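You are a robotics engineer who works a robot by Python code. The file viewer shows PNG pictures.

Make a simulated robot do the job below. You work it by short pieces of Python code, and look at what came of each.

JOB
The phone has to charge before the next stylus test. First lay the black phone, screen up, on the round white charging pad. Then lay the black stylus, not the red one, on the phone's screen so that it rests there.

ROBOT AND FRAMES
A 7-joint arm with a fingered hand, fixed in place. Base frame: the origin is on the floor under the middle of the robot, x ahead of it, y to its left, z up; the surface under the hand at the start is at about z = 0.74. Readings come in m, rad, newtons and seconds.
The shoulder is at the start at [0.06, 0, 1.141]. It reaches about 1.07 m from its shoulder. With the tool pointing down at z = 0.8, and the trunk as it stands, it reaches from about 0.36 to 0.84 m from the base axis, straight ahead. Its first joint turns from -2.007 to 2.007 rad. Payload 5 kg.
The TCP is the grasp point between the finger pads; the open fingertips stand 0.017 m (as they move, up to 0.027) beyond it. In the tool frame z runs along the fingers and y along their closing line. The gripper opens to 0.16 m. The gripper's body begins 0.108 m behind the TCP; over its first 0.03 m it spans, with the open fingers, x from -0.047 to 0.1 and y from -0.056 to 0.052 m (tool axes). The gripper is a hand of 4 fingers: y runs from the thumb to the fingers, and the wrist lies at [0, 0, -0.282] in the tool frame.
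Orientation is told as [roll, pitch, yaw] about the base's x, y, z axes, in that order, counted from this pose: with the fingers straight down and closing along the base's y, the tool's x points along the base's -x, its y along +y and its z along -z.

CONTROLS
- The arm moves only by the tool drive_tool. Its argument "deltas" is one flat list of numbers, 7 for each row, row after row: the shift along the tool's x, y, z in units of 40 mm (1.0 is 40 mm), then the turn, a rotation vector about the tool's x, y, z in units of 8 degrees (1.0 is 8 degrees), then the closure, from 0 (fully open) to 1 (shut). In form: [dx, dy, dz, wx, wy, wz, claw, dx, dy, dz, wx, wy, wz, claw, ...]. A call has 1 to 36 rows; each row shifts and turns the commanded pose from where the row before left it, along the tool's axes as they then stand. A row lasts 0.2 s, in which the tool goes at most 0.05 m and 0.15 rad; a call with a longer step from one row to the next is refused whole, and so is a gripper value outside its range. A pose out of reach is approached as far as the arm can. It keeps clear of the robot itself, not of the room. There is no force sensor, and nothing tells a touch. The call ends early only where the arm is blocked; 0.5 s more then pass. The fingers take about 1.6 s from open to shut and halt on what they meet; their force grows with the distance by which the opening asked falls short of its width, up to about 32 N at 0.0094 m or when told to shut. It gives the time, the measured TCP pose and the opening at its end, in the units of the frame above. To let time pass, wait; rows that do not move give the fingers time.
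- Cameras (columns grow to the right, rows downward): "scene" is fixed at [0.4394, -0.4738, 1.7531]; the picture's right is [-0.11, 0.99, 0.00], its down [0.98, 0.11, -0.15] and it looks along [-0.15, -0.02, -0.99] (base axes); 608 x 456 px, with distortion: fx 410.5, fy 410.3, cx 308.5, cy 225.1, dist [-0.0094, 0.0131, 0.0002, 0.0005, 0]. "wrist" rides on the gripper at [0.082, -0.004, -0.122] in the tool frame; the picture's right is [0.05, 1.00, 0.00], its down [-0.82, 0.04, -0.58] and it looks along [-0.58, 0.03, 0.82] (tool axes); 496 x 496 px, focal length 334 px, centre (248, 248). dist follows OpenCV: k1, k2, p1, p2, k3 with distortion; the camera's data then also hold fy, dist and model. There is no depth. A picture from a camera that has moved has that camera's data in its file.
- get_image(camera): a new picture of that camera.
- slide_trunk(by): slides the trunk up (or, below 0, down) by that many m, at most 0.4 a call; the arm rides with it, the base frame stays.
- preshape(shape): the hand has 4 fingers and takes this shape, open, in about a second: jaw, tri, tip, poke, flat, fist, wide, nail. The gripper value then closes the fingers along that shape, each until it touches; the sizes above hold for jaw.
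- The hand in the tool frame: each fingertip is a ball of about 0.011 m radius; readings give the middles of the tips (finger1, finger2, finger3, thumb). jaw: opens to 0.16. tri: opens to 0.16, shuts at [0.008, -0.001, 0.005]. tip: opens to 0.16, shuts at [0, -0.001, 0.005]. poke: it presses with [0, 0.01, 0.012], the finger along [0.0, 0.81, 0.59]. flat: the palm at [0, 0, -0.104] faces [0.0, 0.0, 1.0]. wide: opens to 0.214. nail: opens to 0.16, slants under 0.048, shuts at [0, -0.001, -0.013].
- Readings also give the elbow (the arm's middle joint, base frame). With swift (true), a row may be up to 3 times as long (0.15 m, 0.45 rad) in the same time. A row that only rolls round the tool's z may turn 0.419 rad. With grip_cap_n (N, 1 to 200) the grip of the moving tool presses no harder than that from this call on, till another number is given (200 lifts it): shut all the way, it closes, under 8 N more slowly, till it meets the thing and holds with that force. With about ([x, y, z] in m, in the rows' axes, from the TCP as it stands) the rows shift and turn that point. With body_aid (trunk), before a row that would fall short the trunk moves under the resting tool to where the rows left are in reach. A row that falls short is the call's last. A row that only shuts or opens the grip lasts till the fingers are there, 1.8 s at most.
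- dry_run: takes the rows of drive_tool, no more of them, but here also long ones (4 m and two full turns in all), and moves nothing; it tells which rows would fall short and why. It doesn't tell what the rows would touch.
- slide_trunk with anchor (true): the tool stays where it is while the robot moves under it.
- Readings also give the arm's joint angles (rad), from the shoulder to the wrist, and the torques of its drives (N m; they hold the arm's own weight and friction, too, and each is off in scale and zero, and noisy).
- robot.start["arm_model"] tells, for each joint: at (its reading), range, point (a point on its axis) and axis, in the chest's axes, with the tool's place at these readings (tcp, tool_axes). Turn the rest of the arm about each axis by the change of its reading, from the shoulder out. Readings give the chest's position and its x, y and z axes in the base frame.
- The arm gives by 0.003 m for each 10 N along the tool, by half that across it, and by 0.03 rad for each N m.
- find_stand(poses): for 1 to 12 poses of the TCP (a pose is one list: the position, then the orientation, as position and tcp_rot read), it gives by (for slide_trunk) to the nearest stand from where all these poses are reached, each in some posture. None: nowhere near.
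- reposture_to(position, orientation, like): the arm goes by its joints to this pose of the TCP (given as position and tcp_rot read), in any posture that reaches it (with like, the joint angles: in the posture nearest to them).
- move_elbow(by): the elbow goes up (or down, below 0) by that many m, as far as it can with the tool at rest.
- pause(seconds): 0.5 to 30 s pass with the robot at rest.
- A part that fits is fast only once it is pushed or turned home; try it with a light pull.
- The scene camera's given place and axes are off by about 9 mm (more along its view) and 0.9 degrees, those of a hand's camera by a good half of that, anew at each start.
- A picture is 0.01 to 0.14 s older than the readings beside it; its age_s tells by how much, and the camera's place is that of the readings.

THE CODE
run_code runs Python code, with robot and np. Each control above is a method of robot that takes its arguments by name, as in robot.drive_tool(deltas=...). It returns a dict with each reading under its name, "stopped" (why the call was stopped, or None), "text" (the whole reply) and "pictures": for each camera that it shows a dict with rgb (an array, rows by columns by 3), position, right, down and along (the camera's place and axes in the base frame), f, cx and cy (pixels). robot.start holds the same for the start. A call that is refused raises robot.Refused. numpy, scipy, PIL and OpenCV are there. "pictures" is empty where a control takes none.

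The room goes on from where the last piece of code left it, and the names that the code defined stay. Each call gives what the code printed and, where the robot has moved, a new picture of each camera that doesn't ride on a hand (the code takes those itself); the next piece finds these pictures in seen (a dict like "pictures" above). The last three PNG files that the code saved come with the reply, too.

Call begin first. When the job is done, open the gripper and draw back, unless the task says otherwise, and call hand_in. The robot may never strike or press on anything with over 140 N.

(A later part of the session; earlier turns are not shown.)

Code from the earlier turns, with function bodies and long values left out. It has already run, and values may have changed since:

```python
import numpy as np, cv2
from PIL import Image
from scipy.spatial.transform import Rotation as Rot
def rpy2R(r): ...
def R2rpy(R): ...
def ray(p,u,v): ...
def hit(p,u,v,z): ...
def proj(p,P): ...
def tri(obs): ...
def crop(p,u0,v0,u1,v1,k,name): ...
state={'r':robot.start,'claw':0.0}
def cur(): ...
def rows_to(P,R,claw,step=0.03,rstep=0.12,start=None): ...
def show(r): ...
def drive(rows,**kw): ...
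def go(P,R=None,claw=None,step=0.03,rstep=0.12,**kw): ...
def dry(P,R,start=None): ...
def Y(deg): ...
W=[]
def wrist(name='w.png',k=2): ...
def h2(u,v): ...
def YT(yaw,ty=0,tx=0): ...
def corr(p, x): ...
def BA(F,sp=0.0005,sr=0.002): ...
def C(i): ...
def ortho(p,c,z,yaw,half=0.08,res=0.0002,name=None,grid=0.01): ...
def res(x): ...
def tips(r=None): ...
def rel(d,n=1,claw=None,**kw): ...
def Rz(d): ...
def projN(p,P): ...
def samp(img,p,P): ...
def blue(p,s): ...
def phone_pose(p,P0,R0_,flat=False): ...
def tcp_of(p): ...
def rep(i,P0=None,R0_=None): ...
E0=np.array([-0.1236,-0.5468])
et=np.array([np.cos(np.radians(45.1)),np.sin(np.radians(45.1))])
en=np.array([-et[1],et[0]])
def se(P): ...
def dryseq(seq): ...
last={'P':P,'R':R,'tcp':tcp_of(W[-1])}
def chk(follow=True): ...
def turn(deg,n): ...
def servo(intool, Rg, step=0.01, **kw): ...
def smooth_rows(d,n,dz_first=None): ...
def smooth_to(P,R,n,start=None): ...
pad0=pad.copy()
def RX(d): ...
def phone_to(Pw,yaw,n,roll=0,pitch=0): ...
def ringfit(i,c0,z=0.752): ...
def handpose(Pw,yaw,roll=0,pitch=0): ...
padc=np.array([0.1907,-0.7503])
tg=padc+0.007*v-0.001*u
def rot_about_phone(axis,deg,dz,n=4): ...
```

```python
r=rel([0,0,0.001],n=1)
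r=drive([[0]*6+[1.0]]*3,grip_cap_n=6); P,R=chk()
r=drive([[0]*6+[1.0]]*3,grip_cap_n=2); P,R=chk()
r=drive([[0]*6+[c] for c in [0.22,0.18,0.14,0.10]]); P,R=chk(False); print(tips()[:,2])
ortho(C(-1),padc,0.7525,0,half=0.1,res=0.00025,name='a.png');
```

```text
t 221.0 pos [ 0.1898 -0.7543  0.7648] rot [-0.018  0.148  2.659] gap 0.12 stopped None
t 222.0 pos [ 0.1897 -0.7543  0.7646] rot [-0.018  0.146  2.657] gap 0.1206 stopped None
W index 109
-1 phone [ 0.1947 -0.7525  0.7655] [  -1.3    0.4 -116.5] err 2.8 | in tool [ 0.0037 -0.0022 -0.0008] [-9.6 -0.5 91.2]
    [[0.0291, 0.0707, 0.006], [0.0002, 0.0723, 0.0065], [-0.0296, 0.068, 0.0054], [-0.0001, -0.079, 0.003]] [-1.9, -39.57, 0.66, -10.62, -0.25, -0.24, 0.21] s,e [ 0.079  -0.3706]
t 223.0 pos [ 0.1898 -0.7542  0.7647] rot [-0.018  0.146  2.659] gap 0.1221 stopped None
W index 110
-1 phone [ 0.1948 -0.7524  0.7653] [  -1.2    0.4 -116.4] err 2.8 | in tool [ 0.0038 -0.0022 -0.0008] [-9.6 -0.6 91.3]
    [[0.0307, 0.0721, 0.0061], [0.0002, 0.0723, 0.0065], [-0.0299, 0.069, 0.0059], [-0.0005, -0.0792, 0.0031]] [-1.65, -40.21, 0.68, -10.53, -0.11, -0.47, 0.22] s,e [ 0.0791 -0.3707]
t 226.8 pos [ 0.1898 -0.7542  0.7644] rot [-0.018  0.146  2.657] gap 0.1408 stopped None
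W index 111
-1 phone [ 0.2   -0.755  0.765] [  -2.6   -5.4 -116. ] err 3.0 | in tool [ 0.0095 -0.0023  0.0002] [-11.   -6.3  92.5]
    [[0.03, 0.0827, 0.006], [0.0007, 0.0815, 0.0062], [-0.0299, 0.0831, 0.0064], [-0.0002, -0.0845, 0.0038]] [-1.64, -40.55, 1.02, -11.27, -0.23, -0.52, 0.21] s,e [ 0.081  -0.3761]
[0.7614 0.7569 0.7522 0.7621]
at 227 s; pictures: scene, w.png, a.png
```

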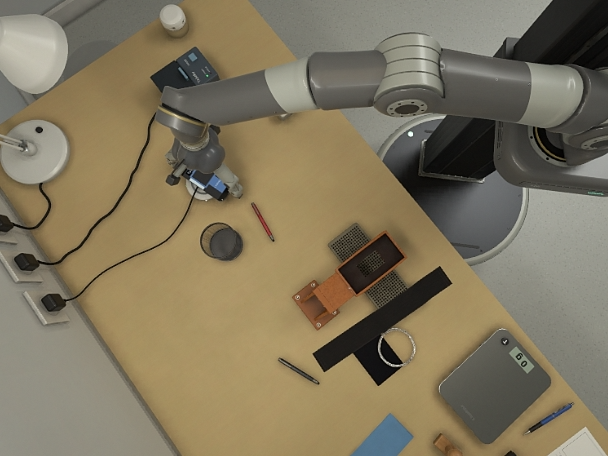

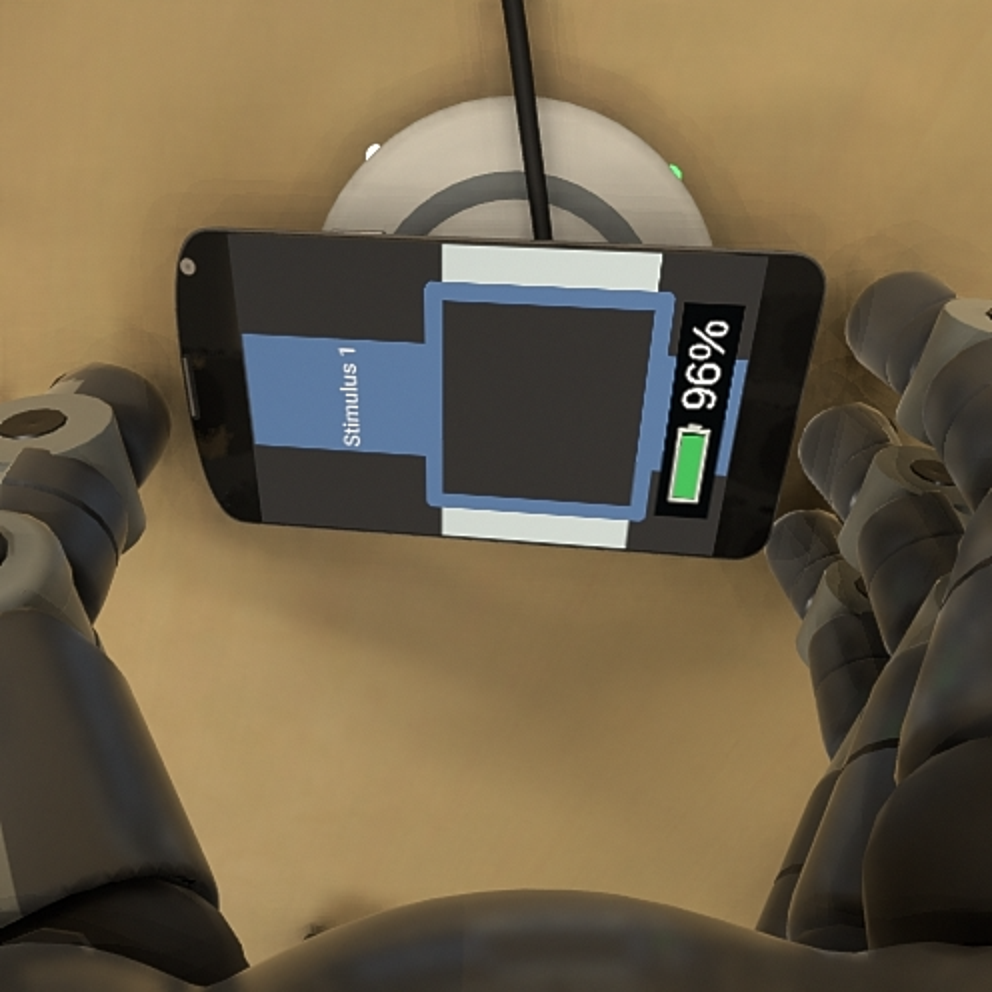

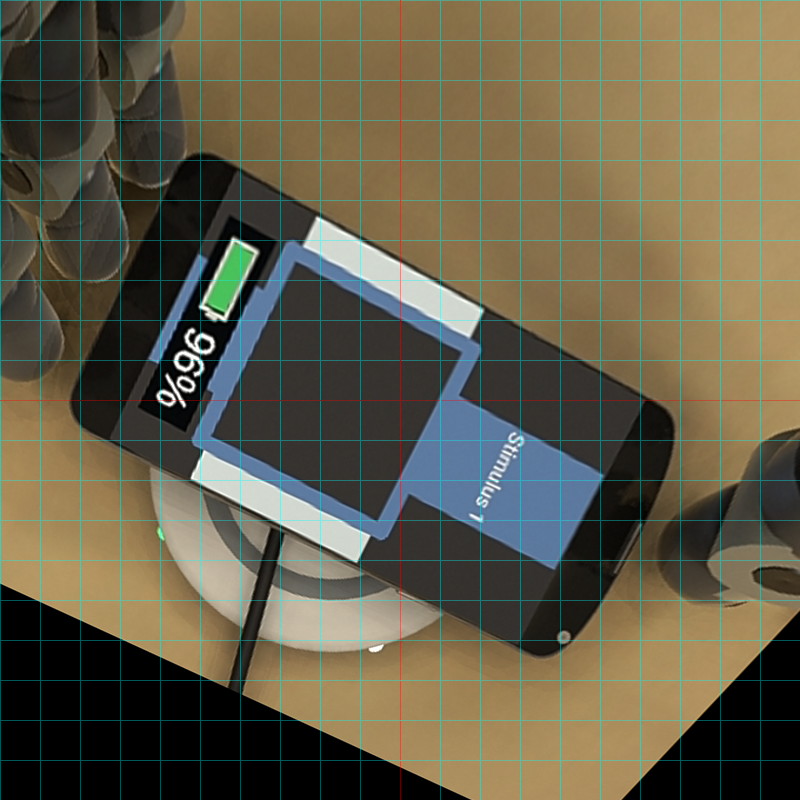

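```python
r=drive([[0]*6+[0.02]]*2)
r=rel([0,0,0.03],n=3); r=go([0.195,-0.755,0.86],Y(153),step=0.02); P,R=chk(False)
sA=robot.get_image(camera='scene')['pictures']['scene']
r=robot.pause(seconds=3); state['r']=r; show(r); P,R=chk(False)
Image.fromarray(np.hstack([ortho(C(i),pad0,0.7525,0,half=0.1,res=0.00025) for i in (-2,-1)])).save('a.png')
```

```text
t 232.1 pos [ 0.1899 -0.7542  0.7644] rot [-0.018  0.146  2.657] gap 0.1545 stopped None
t 233.3 pos [ 0.1905 -0.7564  0.7956] rot [-0.018  0.146  2.659] gap 0.1545 stopped None
t 234.6 pos [ 0.196  -0.754   0.8588] rot [ 0.    -0.003  2.675] gap 0.1546 stopped None
W index 112
-1 phone [ 0.1947 -0.7479  0.7643] [   2.7  -12.1 -109.6] err 3.6 | in tool [-0.0035 -0.0022  0.0941] [  2.7 -12.1  97.3]
    [[0.0309, 0.0892, 0.006], [-0.0004, 0.0901, 0.0058], [-0.0301, 0.0892, 0.0063], [-0.0002, -0.0915, 0.0044]] [-2.2, -40.63, -0.66, -11.48, -0.57, -0.49, 0.21] s,e [ 0.0823 -0.3674]
t 237.6 pos [ 0.1951 -0.754   0.8594] rot [ 0.    -0.003  2.675] gap 0.1546 stopped None
W index 113
-1 phone [ 0.193  -0.7477  0.7643] [   2.6  -12.2 -109.8] err 3.8 | in tool [-0.0038 -0.0016  0.0942] [  2.8 -12.3  97. ]
    [[0.0309, 0.0892, 0.006], [-0.0004, 0.0901, 0.0058], [-0.0301, 0.0892, 0.0063], [-0.0002, -0.0915, 0.0044]] [-1.62, -40.63, -0.54, -11.19, -0.47, -0.52, 0.36] s,e [ 0.0812 -0.3661]
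at 238 s; pictures: scene, w.png, a.png
```

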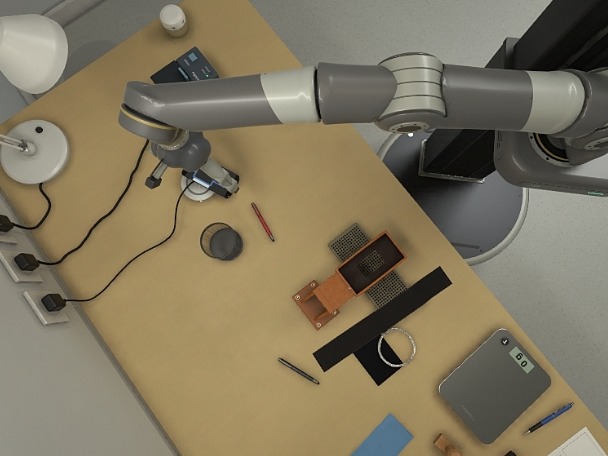

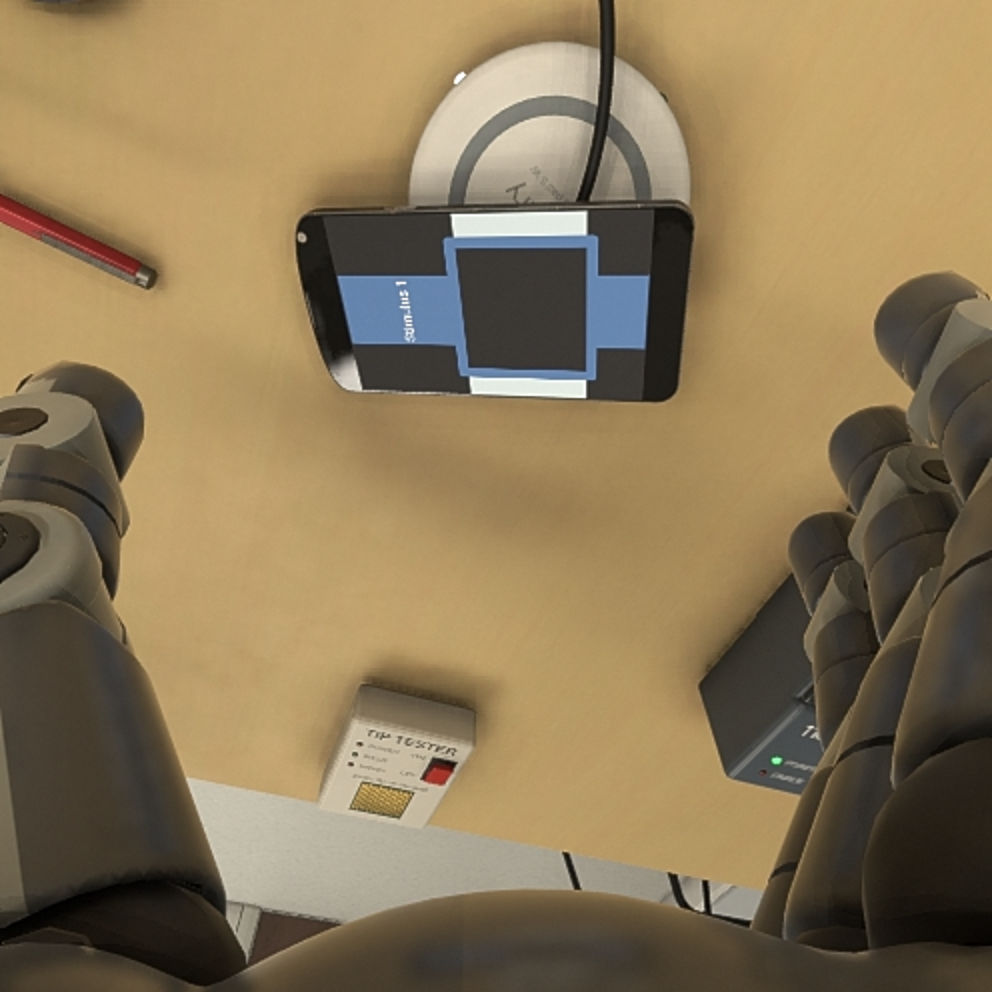

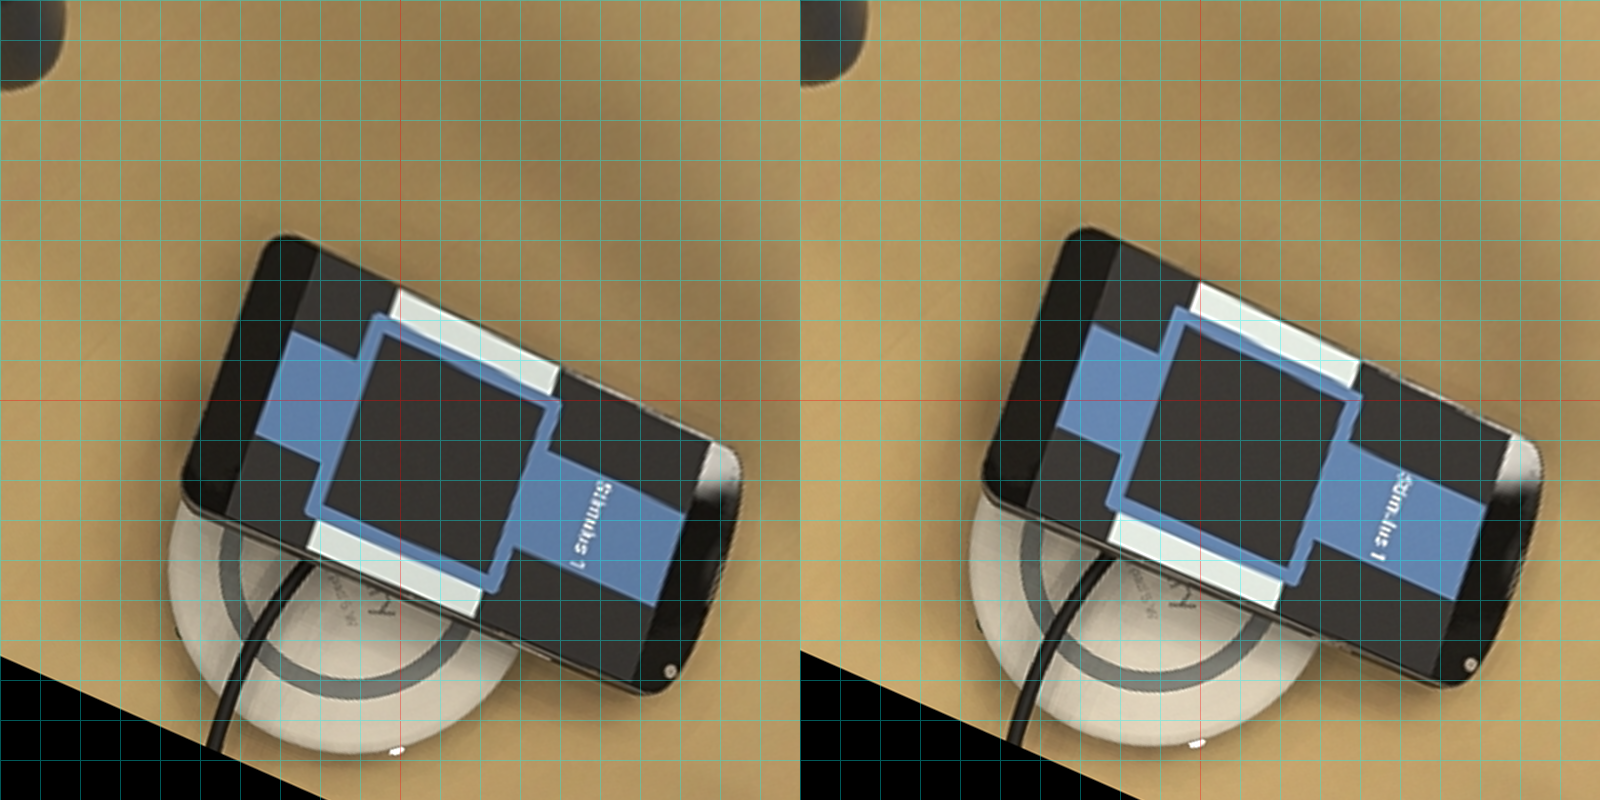

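```python
r=go([0.185,-0.745,0.86],Y(70),rstep=0.14); r=drive([[0]*6+[0.44]]*2,grip_cap_n=20); P,R=chk(False)
Rg=R@np.diag([1.,-1,-1])@Rot.from_euler('x',-1.3,degrees=True).as_matrix(); print(R2rpy(Rg))
r=servo([-0.018,-0.001,0.035],Rg,0.015); print('reach' in r['text']); P,R=chk(False); print(tips())
```

```text
t 240.1 pos [ 0.1847 -0.7444  0.8602] rot [ 0.005 -0.002  1.211] gap 0.1546 stopped None
t 242.1 pos [ 0.185  -0.7444  0.8601] rot [ 0.004 -0.001  1.217] gap 0.0898 stopped None
W index 114
-1 phone [ 0.1934 -0.7482  0.7651] [   2.3  -12.6 -109.7] err 3.7 | in tool [ 0.0017 -0.0077  0.0944] [   2.4  -12.7 -179.4]
    [[0.0306, 0.0551, 0.0063], [-0.0002, 0.0551, 0.0058], [-0.0298, 0.055, 0.0066], [0.0005, -0.0582, 0.0041]] [-2.02, -40.39, -2.19, -11.03, -0.48, -0.33, 0.22] s,e [ 0.0811 -0.3666]
[-0.0179  0.2197  1.2276]
t 243.4 pos [ 0.1868 -0.7574  0.804 ] rot [-0.016  0.219  1.231] gap 0.0891 stopped None
False
W index 115
-1 phone [ 0.1937 -0.7489  0.7652] [   2.4  -12.6 -109.7] err 3.1 | in tool [-0.0191 -0.001   0.0358] [  1.3   0.1 179.8]
    [[0.0306, 0.0551, 0.0063], [-0.0002, 0.0551, 0.0058], [-0.0298, 0.055, 0.0066], [0.0005, -0.0582, 0.0041]] [-1.27, -38.15, -3.55, -10.98, -0.66, -0.73, 0.27] s,e [ 0.0808 -0.3674]
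[[ 0.1245 -0.7687  0.8036]
 [ 0.1345 -0.7403  0.7974]
 [ 0.1442 -0.7132  0.7902]
 [ 0.2413 -0.7779  0.801 ]]
at 243 s; pictures: scene, w.png
```

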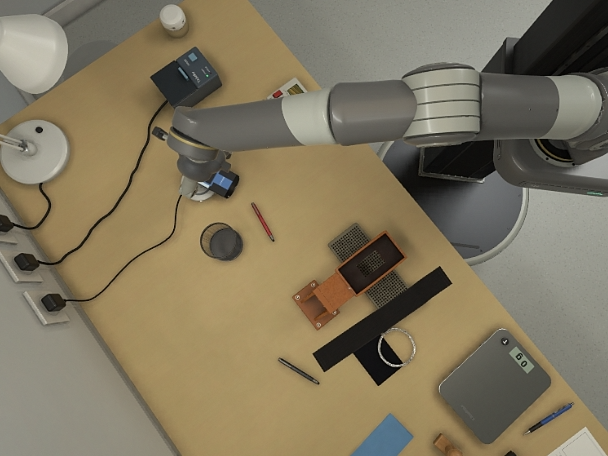

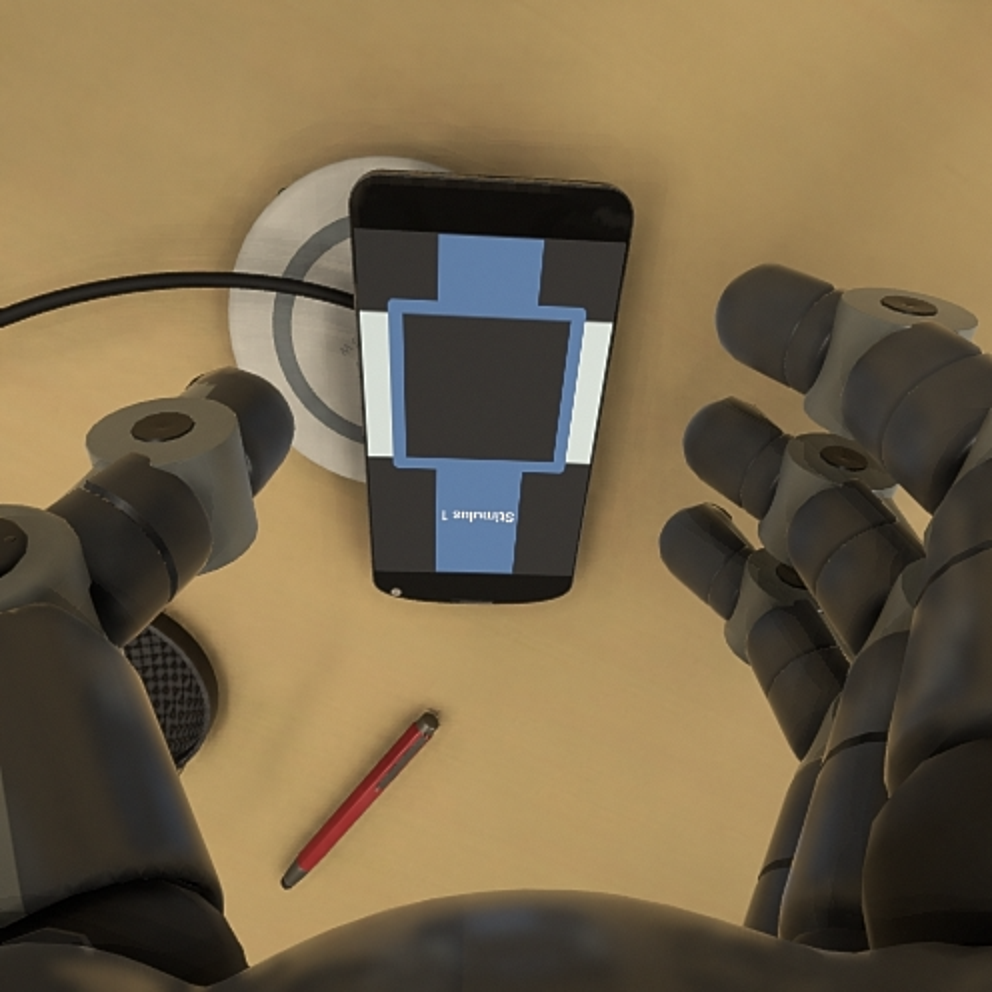

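```python
r=servo([-0.017,-0.001,0.012],Rg,0.008); P,R=chk(False)
r=drive([[0]*6+[0.52]]*2)
r=servo([-0.017,-0.001,0.0005],Rg,0.004); P,R=chk(False); print(tips())
```

```text
t 244.3 pos [ 0.1867 -0.7599  0.78  ] rot [-0.016  0.219  1.23 ] gap 0.0891 stopped None
W index 116
-1 phone [ 0.1936 -0.7478  0.7656] [   2.3  -12.5 -109.7] err 3.2 | in tool [-0.017  -0.0007  0.0121] [  1.3   0.1 179.9]
    [[0.0306, 0.0551, 0.0063], [-0.0002, 0.0551, 0.0058], [-0.0298, 0.055, 0.0066], [0.0005, -0.0582, 0.0041]] [-1.39, -39.44, -3.72, -10.54, -0.61, -0.98, 0.26] s,e [ 0.0816 -0.3666]
t 245.6 pos [ 0.1866 -0.7598  0.7801] rot [-0.016  0.219  1.231] gap 0.0758 stopped None
t 246.7 pos [ 0.1851 -0.7628  0.7686] rot [-0.015  0.219  1.231] gap 0.076 stopped None
W index 117
-1 phone [ 0.1939 -0.7476  0.7648] [   2.3  -12.6 -109.6] err 3.4 | in tool [-0.0167 -0.0015  0.0006] [  1.3   0.1 179.9]
    [[0.0307, 0.0492, 0.0061], [-0.0001, 0.0495, 0.0059], [-0.0293, 0.0487, 0.0059], [-0.0008, -0.0503, 0.0042]] [-1.15, -37.73, -3.04, -10.85, -0.54, -0.88, 0.22] s,e [ 0.0819 -0.3666]
[[ 0.1283 -0.7761  0.7686]
 [ 0.1381 -0.7476  0.7621]
 [ 0.1483 -0.721   0.7558]
 [ 0.2326 -0.7796  0.7651]]
at 247 s; pictures: scene, w.png
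```

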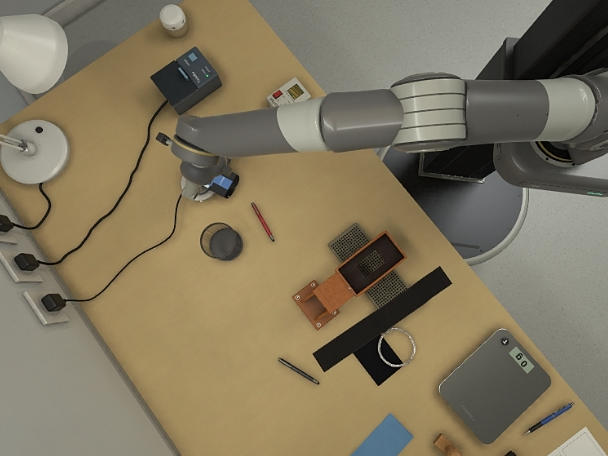

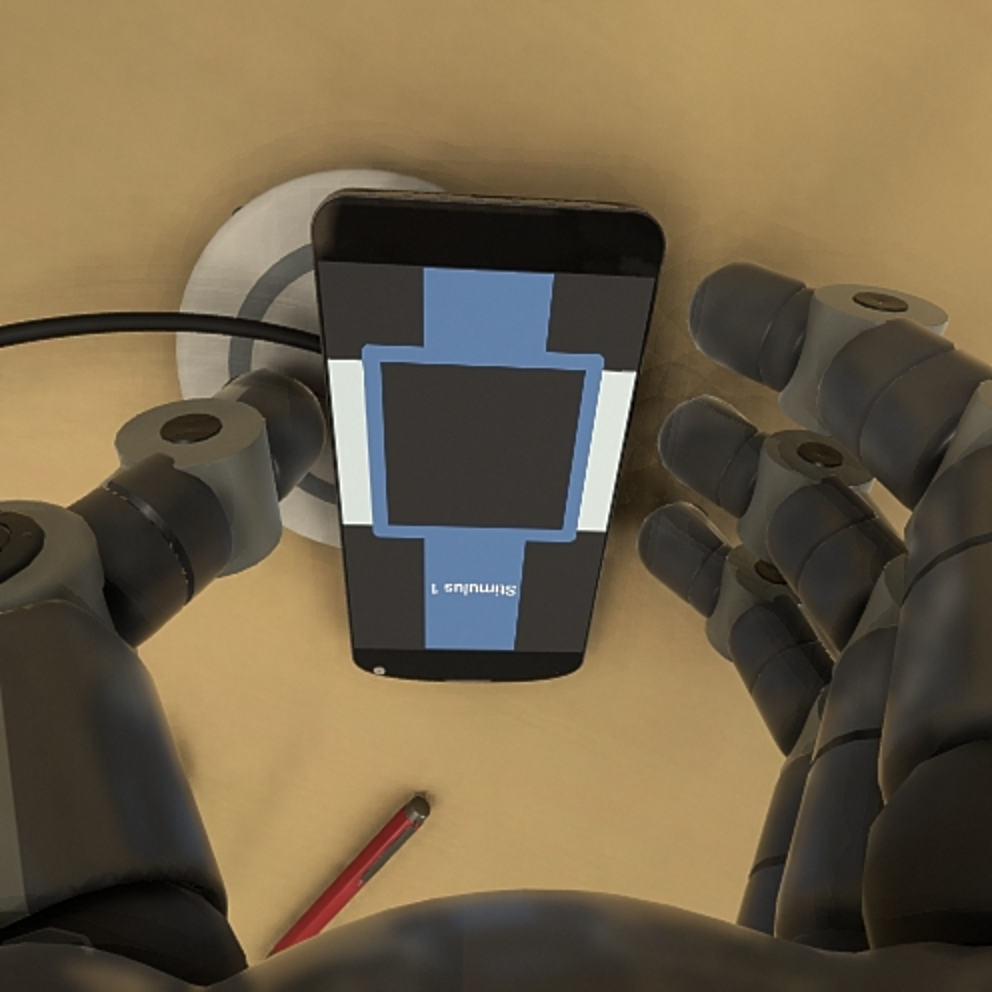

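```python
r=drive([[0]*6+[1.0]]*5,grip_cap_n=5); P,R=chk(False)
r=drive([[0]*6+[1.0]]*4,grip_cap_n=24); P,R=chk(False)
r=drive(smooth_rows(np.array([0,0,0.008]),4)+[[0]*6+[1.0]]); P,R=chk()
```

```text
t 248.4 pos [ 0.1852 -0.7629  0.7684] rot [-0.016  0.221  1.231] gap 0.0631 stopped None
W index 118
-1 phone [ 0.1945 -0.747   0.7648] [   2.7  -12.4 -110.5] err 3.3 | in tool [-0.0173 -0.0018  0.0003] [  1.4   0.2 179.1]
    [[0.0303, 0.0398, 0.0058], [0.0001, 0.0391, 0.006], [-0.0291, 0.0389, 0.0061], [0.0, -0.0468, 0.0045]] [-1.23, -39.22, -2.52, -9.72, -0.48, -0.98, 0.12] s,e [ 0.0827 -0.3667]
t 249.3 pos [ 0.1842 -0.7632  0.7686] rot [-0.016  0.221  1.231] gap 0.0608 stopped None
W index 119
-1 phone [ 0.1942 -0.7469  0.7648] [   3.4  -12.1 -110.4] err 18.7 | in tool [-0.0174 -0.0012 -0.0001] [  2.1   0.6 179.2]
    [[0.0305, 0.0386, 0.0064], [0.0001, 0.0391, 0.006], [-0.0301, 0.0378, 0.006], [-0.0002, -0.0453, 0.004]] [-1.57, -39.25, -3.98, -10.23, -0.72, -0.85, 0.23] s,e [ 0.0826 -0.3663]
t 250.5 pos [ 0.1833 -0.763   0.7773] rot [-0.015  0.221  1.231] gap 0.0608 stopped None
W index 120
-1 phone [ 0.1917 -0.7473  0.7717] [   3.1  -12.4 -110.4] err 18.5 | in tool [-0.0174 -0.0012  0.0001] [  2.1   0.4 179.2]
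    [[0.0305, 0.0386, 0.0064], [0.0001, 0.0391, 0.006], [-0.0301, 0.0378, 0.006], [-0.0002, -0.0453, 0.004]] [-1.95, -39.91, -3.01, -11.33, -0.47, -0.82, 0.2] s,e [ 0.0805 -0.3649]
at 250 s; pictures: scene, w.png
```

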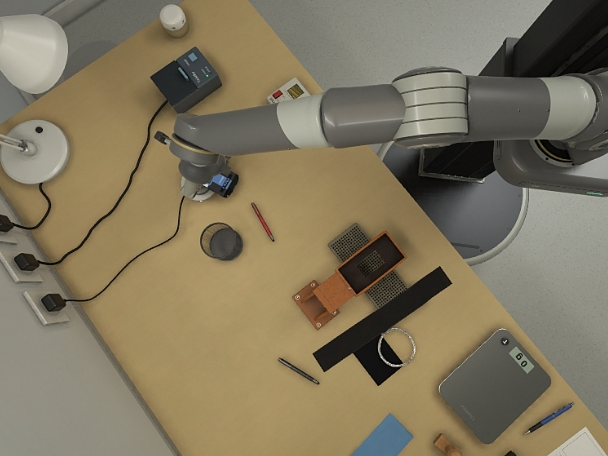

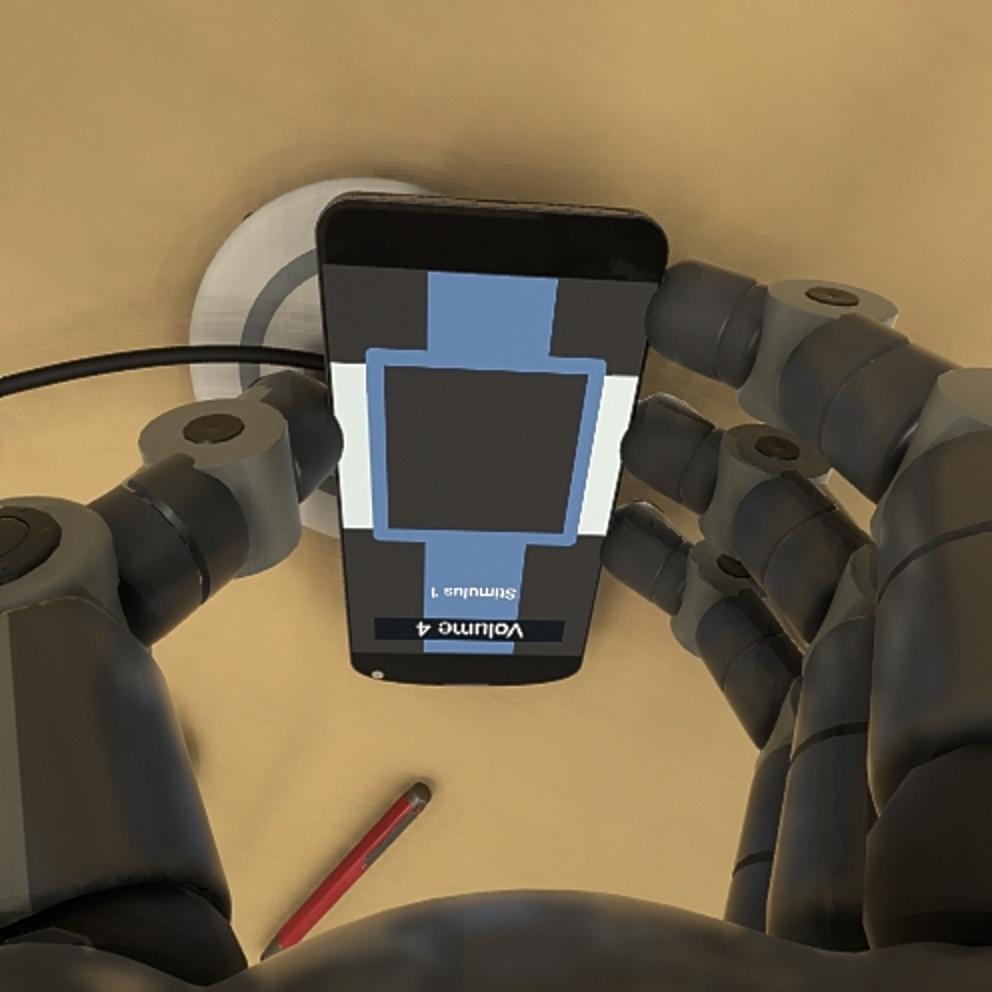

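```python
a=np.hstack([np.rot90(W[i]['rgb'][270:350,170:310],2) for i in (118,119,120)])
wrist(); a=np.hstack([a,np.rot90(W[-1]['rgb'][270:350,170:310],2)])
Image.fromarray(a).resize((a.shape[1]*3,a.shape[0]*3),Image.BICUBIC).save('b.png')
crop(W[66],130,40,330,110,6,'a.png')
```

```text
W index 121
at 250 s; pictures: w.png, b.png, a.png
```

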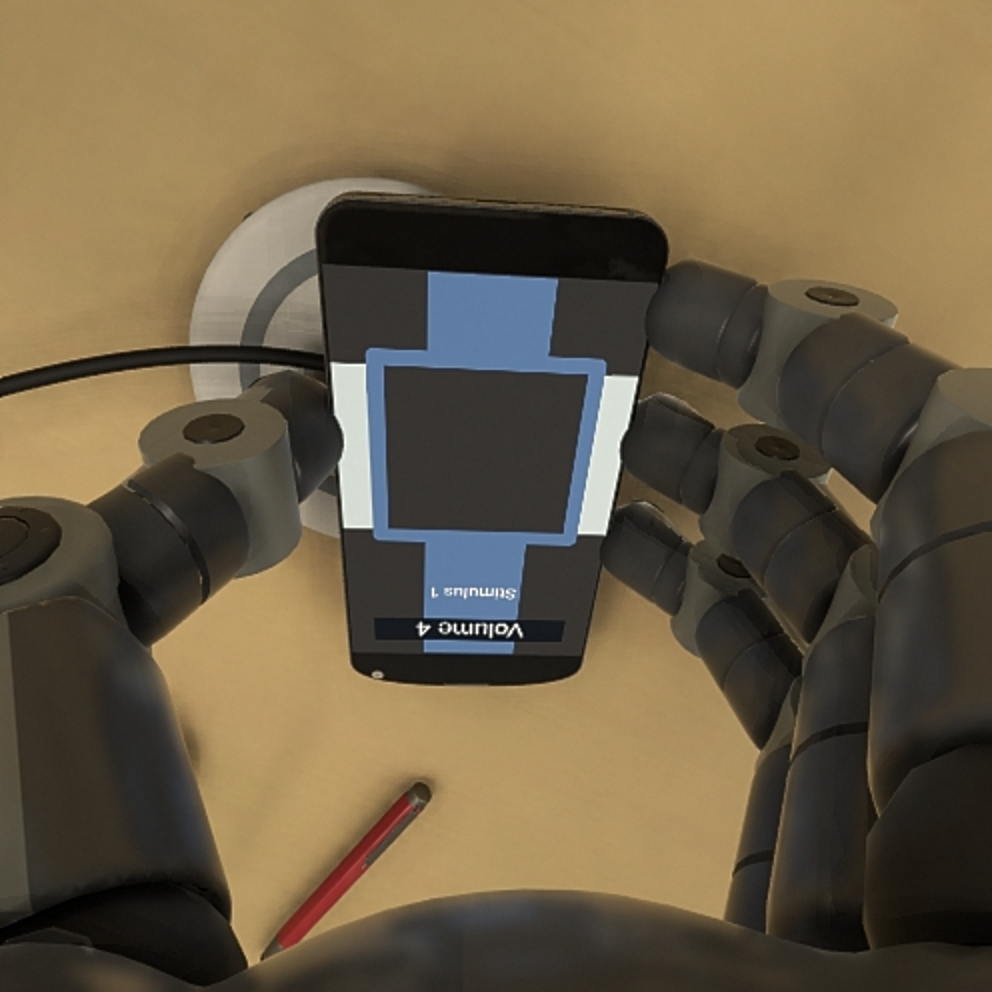

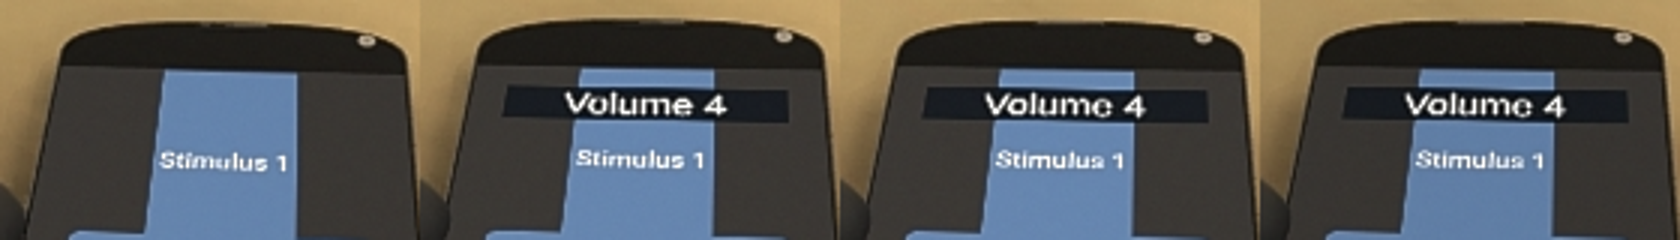

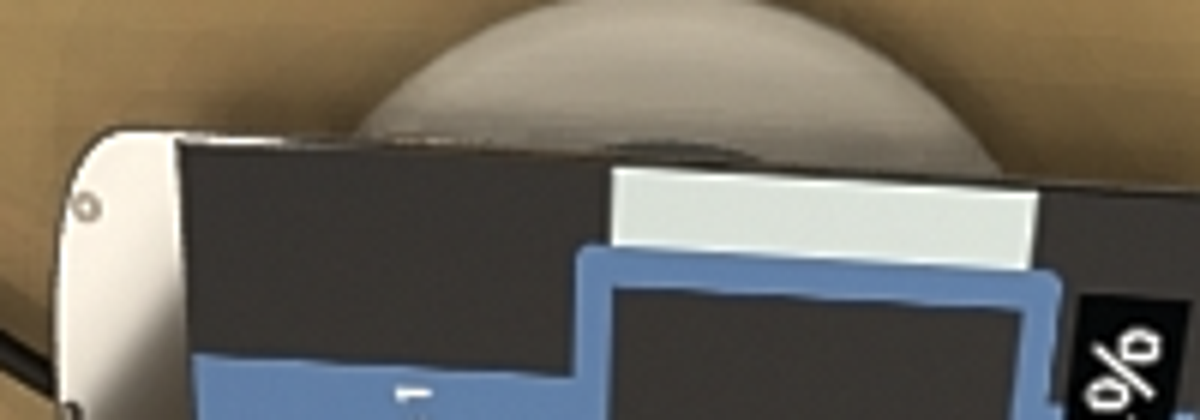

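```python
gx,gy=np.meshgrid(np.arange(-0.034,0.036,0.0005),np.arange(-0.0275,0.0276,0.0005),indexing='ij')
G=np.stack([gx.ravel(),gy.ravel(),0*gx.ravel()],1)
P,R=chk()
phone_to([0.185,-0.742,0.787],250,8,pitch=-3); P,R=chk()
phone_to([0.155,-0.62,0.778],200,15); P,R=chk()
park=E0+0.198*et-0.052*en; print(park)
phone_to([*park,0.770],133.5,19); P,R=chk(); print(state['r']['joint angles'])
```

```text
W index 122
-1 phone [ 0.1917 -0.7473  0.7717] [   3.1  -12.3 -110.3] err 3.2 | in tool [-0.0174 -0.0012  0.    ] [  2.1   0.5 179.2]
    [[0.0305, 0.0386, 0.0064], [0.0001, 0.0391, 0.006], [-0.0301, 0.0378, 0.006], [-0.0002, -0.0453, 0.004]] [-1.95, -39.91, -3.01, -11.33, -0.47, -0.82, 0.2] s,e [ 0.0805 -0.3649]
t 252.5 pos [ 0.1771 -0.7579  0.7903] rot [0.032 0.054 1.233] gap 0.0608 stopped None
W index 123
-1 phone [ 0.1864 -0.7423  0.7883] [   0.4   -2.7 -110.1] err 3.2 | in tool [-0.0174 -0.0012  0.0001] [  2.1   0.5 179.2]
    [[0.0305, 0.0386, 0.0064], [0.0001, 0.0391, 0.006], [-0.0301, 0.0378, 0.006], [-0.0002, -0.0453, 0.004]] [-1.72, -42.21, -2.36, -11.64, -0.56, -0.6, 0.26] s,e [ 0.0804 -0.3576]
t 256.0 pos [ 0.137  -0.6242  0.778 ] rot [0.034 0.007 0.365] gap 0.0607 stopped None
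W index 124
-1 phone [ 0.1534 -0.6194  0.7762] [   0.2   -0.1 -159.8] err 3.2 | in tool [-0.0173 -0.0012  0.0002] [  2.1   0.4 179.3]
    [[0.0305, 0.0386, 0.0064], [0.0001, 0.0391, 0.006], [-0.0301, 0.0378, 0.006], [-0.0002, -0.0453, 0.004]] [-1.66, -34.71, -4.76, -9.41, -0.4, -0.37, 0.21] s,e [ 0.1441 -0.2475]
[ 0.053  -0.4433]
t 260.1 pos [ 0.0436 -0.4296  0.7731] rot [ 0.039  0.01  -0.806] gap 0.0607 stopped None
W index 125
-1 phone [ 0.0529 -0.4423  0.7716] [ -0.   -0.3 133.2] err 3.2 | in tool [-0.0173 -0.0012  0.0003] [  2.1   0.3 179.3]
    [[0.0305, 0.0386, 0.0064], [0.0001, 0.0391, 0.006], [-0.0301, 0.0378, 0.006], [-0.0002, -0.0453, 0.004]] [-2.17, -23.89, -7.99, -4.8, -0.61, -0.25, 0.21] s,e [ 0.1986 -0.0513]
[0.763, 0.803, -1.028, 2.152, 0.742, 0.988, 2.801]
at 260 s; pictures: scene, w.png
```

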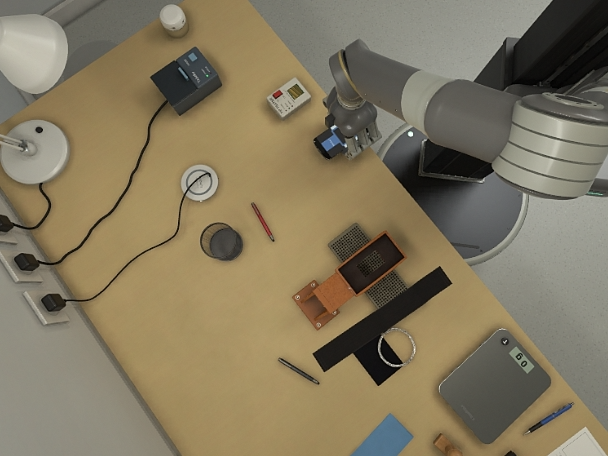

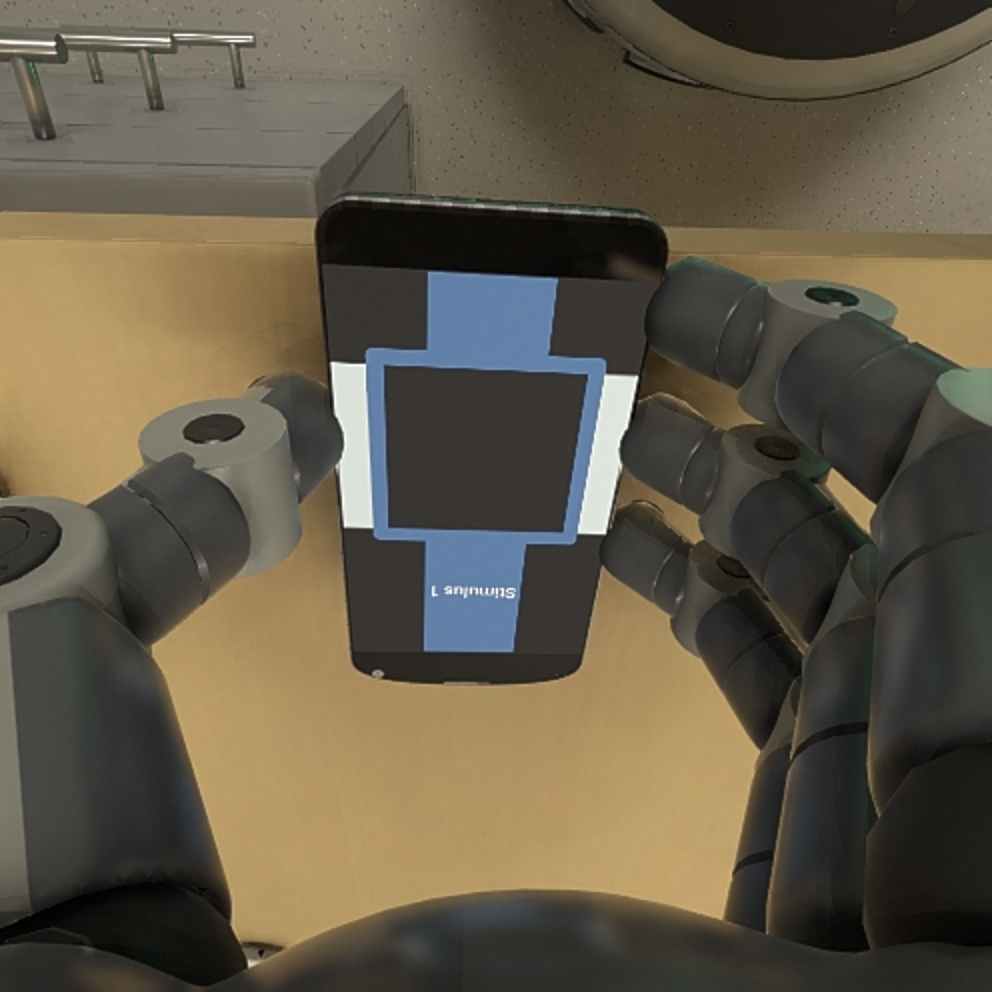

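```python
phone_to([*park,0.7575],133.5,7,roll=-1.5); P,R=chk(); print(tips()[:,2])
r=drive([[0]*6+[1.0]]*3,grip_cap_n=1.5); P,R=chk()
r=drive([[0]*6+[c] for c in [0.61,0.59,0.57,0.55,0.5,0.45]]); P,R=chk(False)
r=rel([0,0,0.09],n=5); P,R=chk(False)
```

```text
t 261.8 pos [ 0.0428 -0.4321  0.7606] rot [ 0.059  0.006 -0.801] gap 0.0605 stopped None
W index 126
-1 phone [ 0.0531 -0.4453  0.7592] [ -0.9  -0.7 133.5] err 3.3 | in tool [-0.0174 -0.0011  0.0006] [  2.4  -0.4 179.4]
    [[0.0305, 0.0386, 0.0064], [0.0001, 0.0391, 0.006], [-0.0309, 0.0381, 0.0072], [-0.0002, -0.0453, 0.004]] [-1.63, -23.16, -7.01, -3.49, -0.33, -0.4, 0.26] s,e [ 0.1966 -0.0535]
[0.7567 0.7569 0.7555 0.7539]
t 262.9 pos [ 0.0432 -0.4319  0.7606] rot [ 0.059  0.006 -0.801] gap 0.0627 stopped None
W index 127
-1 phone [ 0.0536 -0.4449  0.7586] [ -0.4  -1.3 133.3] err 3.2 | in tool [-0.0174 -0.0009  0.0012] [  2.8  -1.  179.2]
    [[0.0304, 0.0404, 0.0068], [0.0001, 0.0406, 0.0074], [-0.0294, 0.0403, 0.0067], [0.0001, -0.0461, 0.004]] [-0.97, -23.33, -6.67, -4.52, -0.32, -0.57, 0.26] s,e [ 0.1973 -0.0536]
t 265.0 pos [ 0.0432 -0.4321  0.7609] rot [ 0.059  0.004 -0.801] gap 0.0925 stopped None
W index 128
-1 phone [ 0.0546 -0.4434  0.7501] [  0.    0.1 133.4] err 2.9 | in tool [-0.0164 -0.0001  0.0097] [  3.2   0.4 179.3]
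    [[0.0302, 0.0538, 0.0064], [-0.0004, 0.0545, 0.0069], [-0.0304, 0.0541, 0.0067], [-0.0002, -0.0629, 0.0038]] [-1.16, -21.91, -7.23, -4.57, -0.44, -0.49, 0.21] s,e [ 0.199  -0.0532]
t 266.4 pos [ 0.0432 -0.431   0.8481] rot [ 0.064  0.004 -0.8  ] gap 0.0893 stopped None
W index 129
-1 phone [ 0.054  -0.4429  0.7509] [ -0.    0.4 133.4] err 3.4 | in tool [-0.0171 -0.0071  0.0974] [  3.6   0.7 179.4]
    [[0.0302, 0.0538, 0.0064], [-0.0004, 0.0556, 0.0073], [-0.0297, 0.0544, 0.0072], [0.0002, -0.057, 0.0039]] [-1.1, -20.57, -7.89, -6.24, -0.68, -0.18, 0.26] s,e [ 0.199  -0.0525]
at 266 s; pictures: scene, w.png
```

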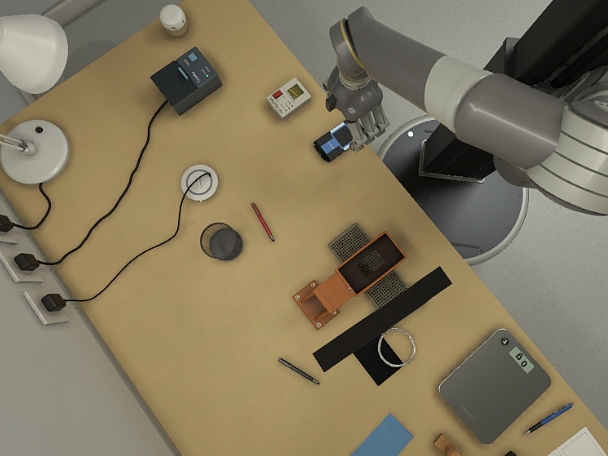

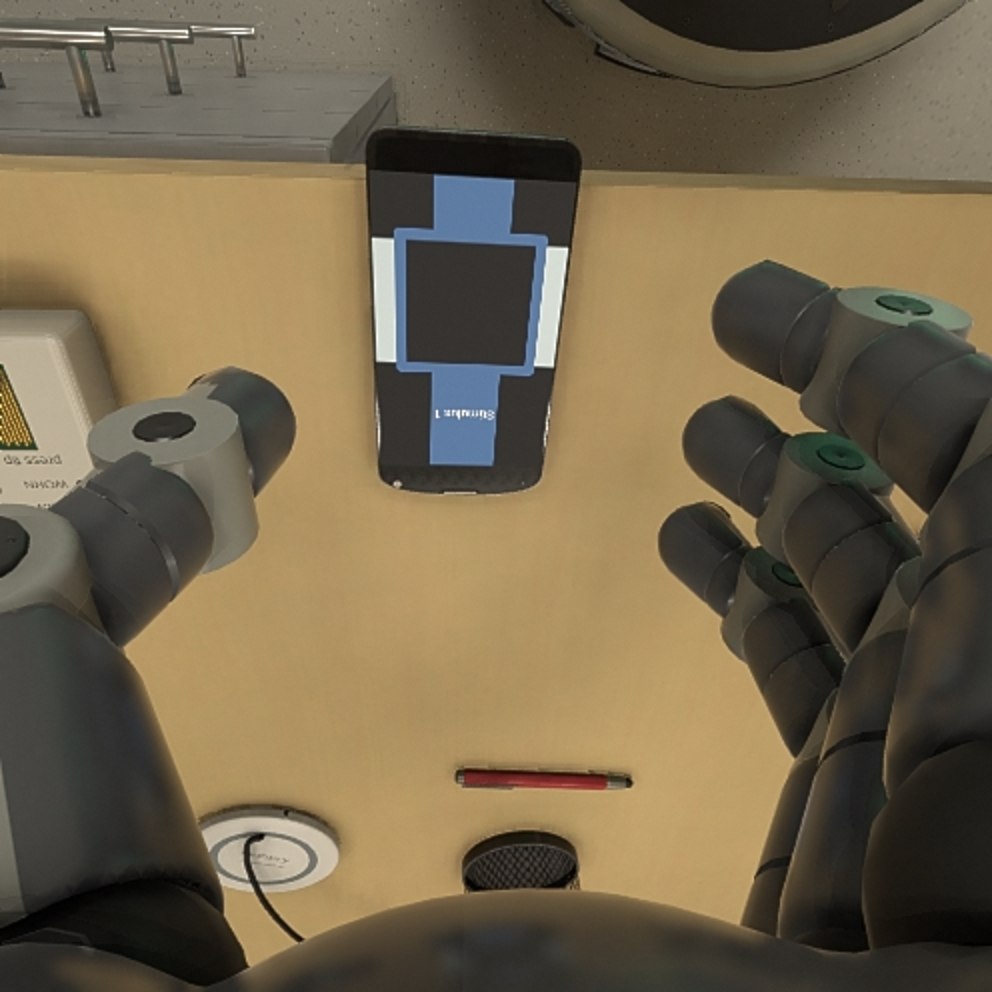

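```python
parked=(P.copy(),R.copy())
r=go([0.12,-0.60,0.88],Y(20),rstep=0.14)
r=robot.preshape(shape='tip'); state['r']=r; state['claw']=0
r=go([0.19,-0.74,0.87],RX(-3)@Y(90),rstep=0.14); print(r['text'])
r=drive([[0]*6+[0.25]]*2,grip_cap_n=8); print(r['fingertips'])
p=wrist(); c=ringfit(-1,[0.212,-0.780])
ortho(C(-1),pad0,0.7525,0,half=0.12,res=0.0003,name='a.png');
```

```text
t 268.6 pos [ 0.12   -0.5991  0.8801] rot [0.001 0.005 0.354] gap 0.0893 stopped None
t 271.9 pos [ 0.19   -0.74    0.8712] rot [-0.004  0.052  1.574] gap 0.1601 stopped None
clock: 271.9
position: [0.19, -0.74, 0.8712]
tcp_rot: [-0.004, 0.052, 1.574]
finger_gap: 0.1601
shape: tip
fingertips: [[0.0296, 0.1247, -0.0145], [0.0001, 0.0911, 0.0056], [-0.0302, 0.1236, -0.0146], [-0.0003, -0.0929, 0.0038]]
joint angles: [1.168, 1.07, -0.565, 0.855, 0.07, 1.511, 1.101]
joint torques: [-1.34, -39.18, -4.59, -10.35, -0.51, -0.52, 0.19]
elbow: [0.1797, -0.3324, 1.2149]
joints allow a turn about the tool's z of: [2.094, -4.538]
trunk travel left (down, up): [-0.667, 0.323]
chest position: [0.0007, -0.0009, 1.0574]
chest axes: [[1.0, 0.0, 0.0001], [0.0, 1.0, 0.0002], [-0.0001, -0.0002, 1.0]]
t 273.8 pos [ 0.1901 -0.74    0.8712] rot [-0.005  0.053  1.571] gap 0.1185 stopped None
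[[0.0293, 0.1229, -0.0129], [0.0008, 0.0701, 0.0056], [-0.0306, 0.1239, -0.0135], [0.0002, -0.0733, 0.0045]]
W index 130
ring 92 [ 0.2099 -0.7806] rel. start [ 0.0387 -0.0126] 0.06
at 274 s; pictures: scene, w.png, a.png
```

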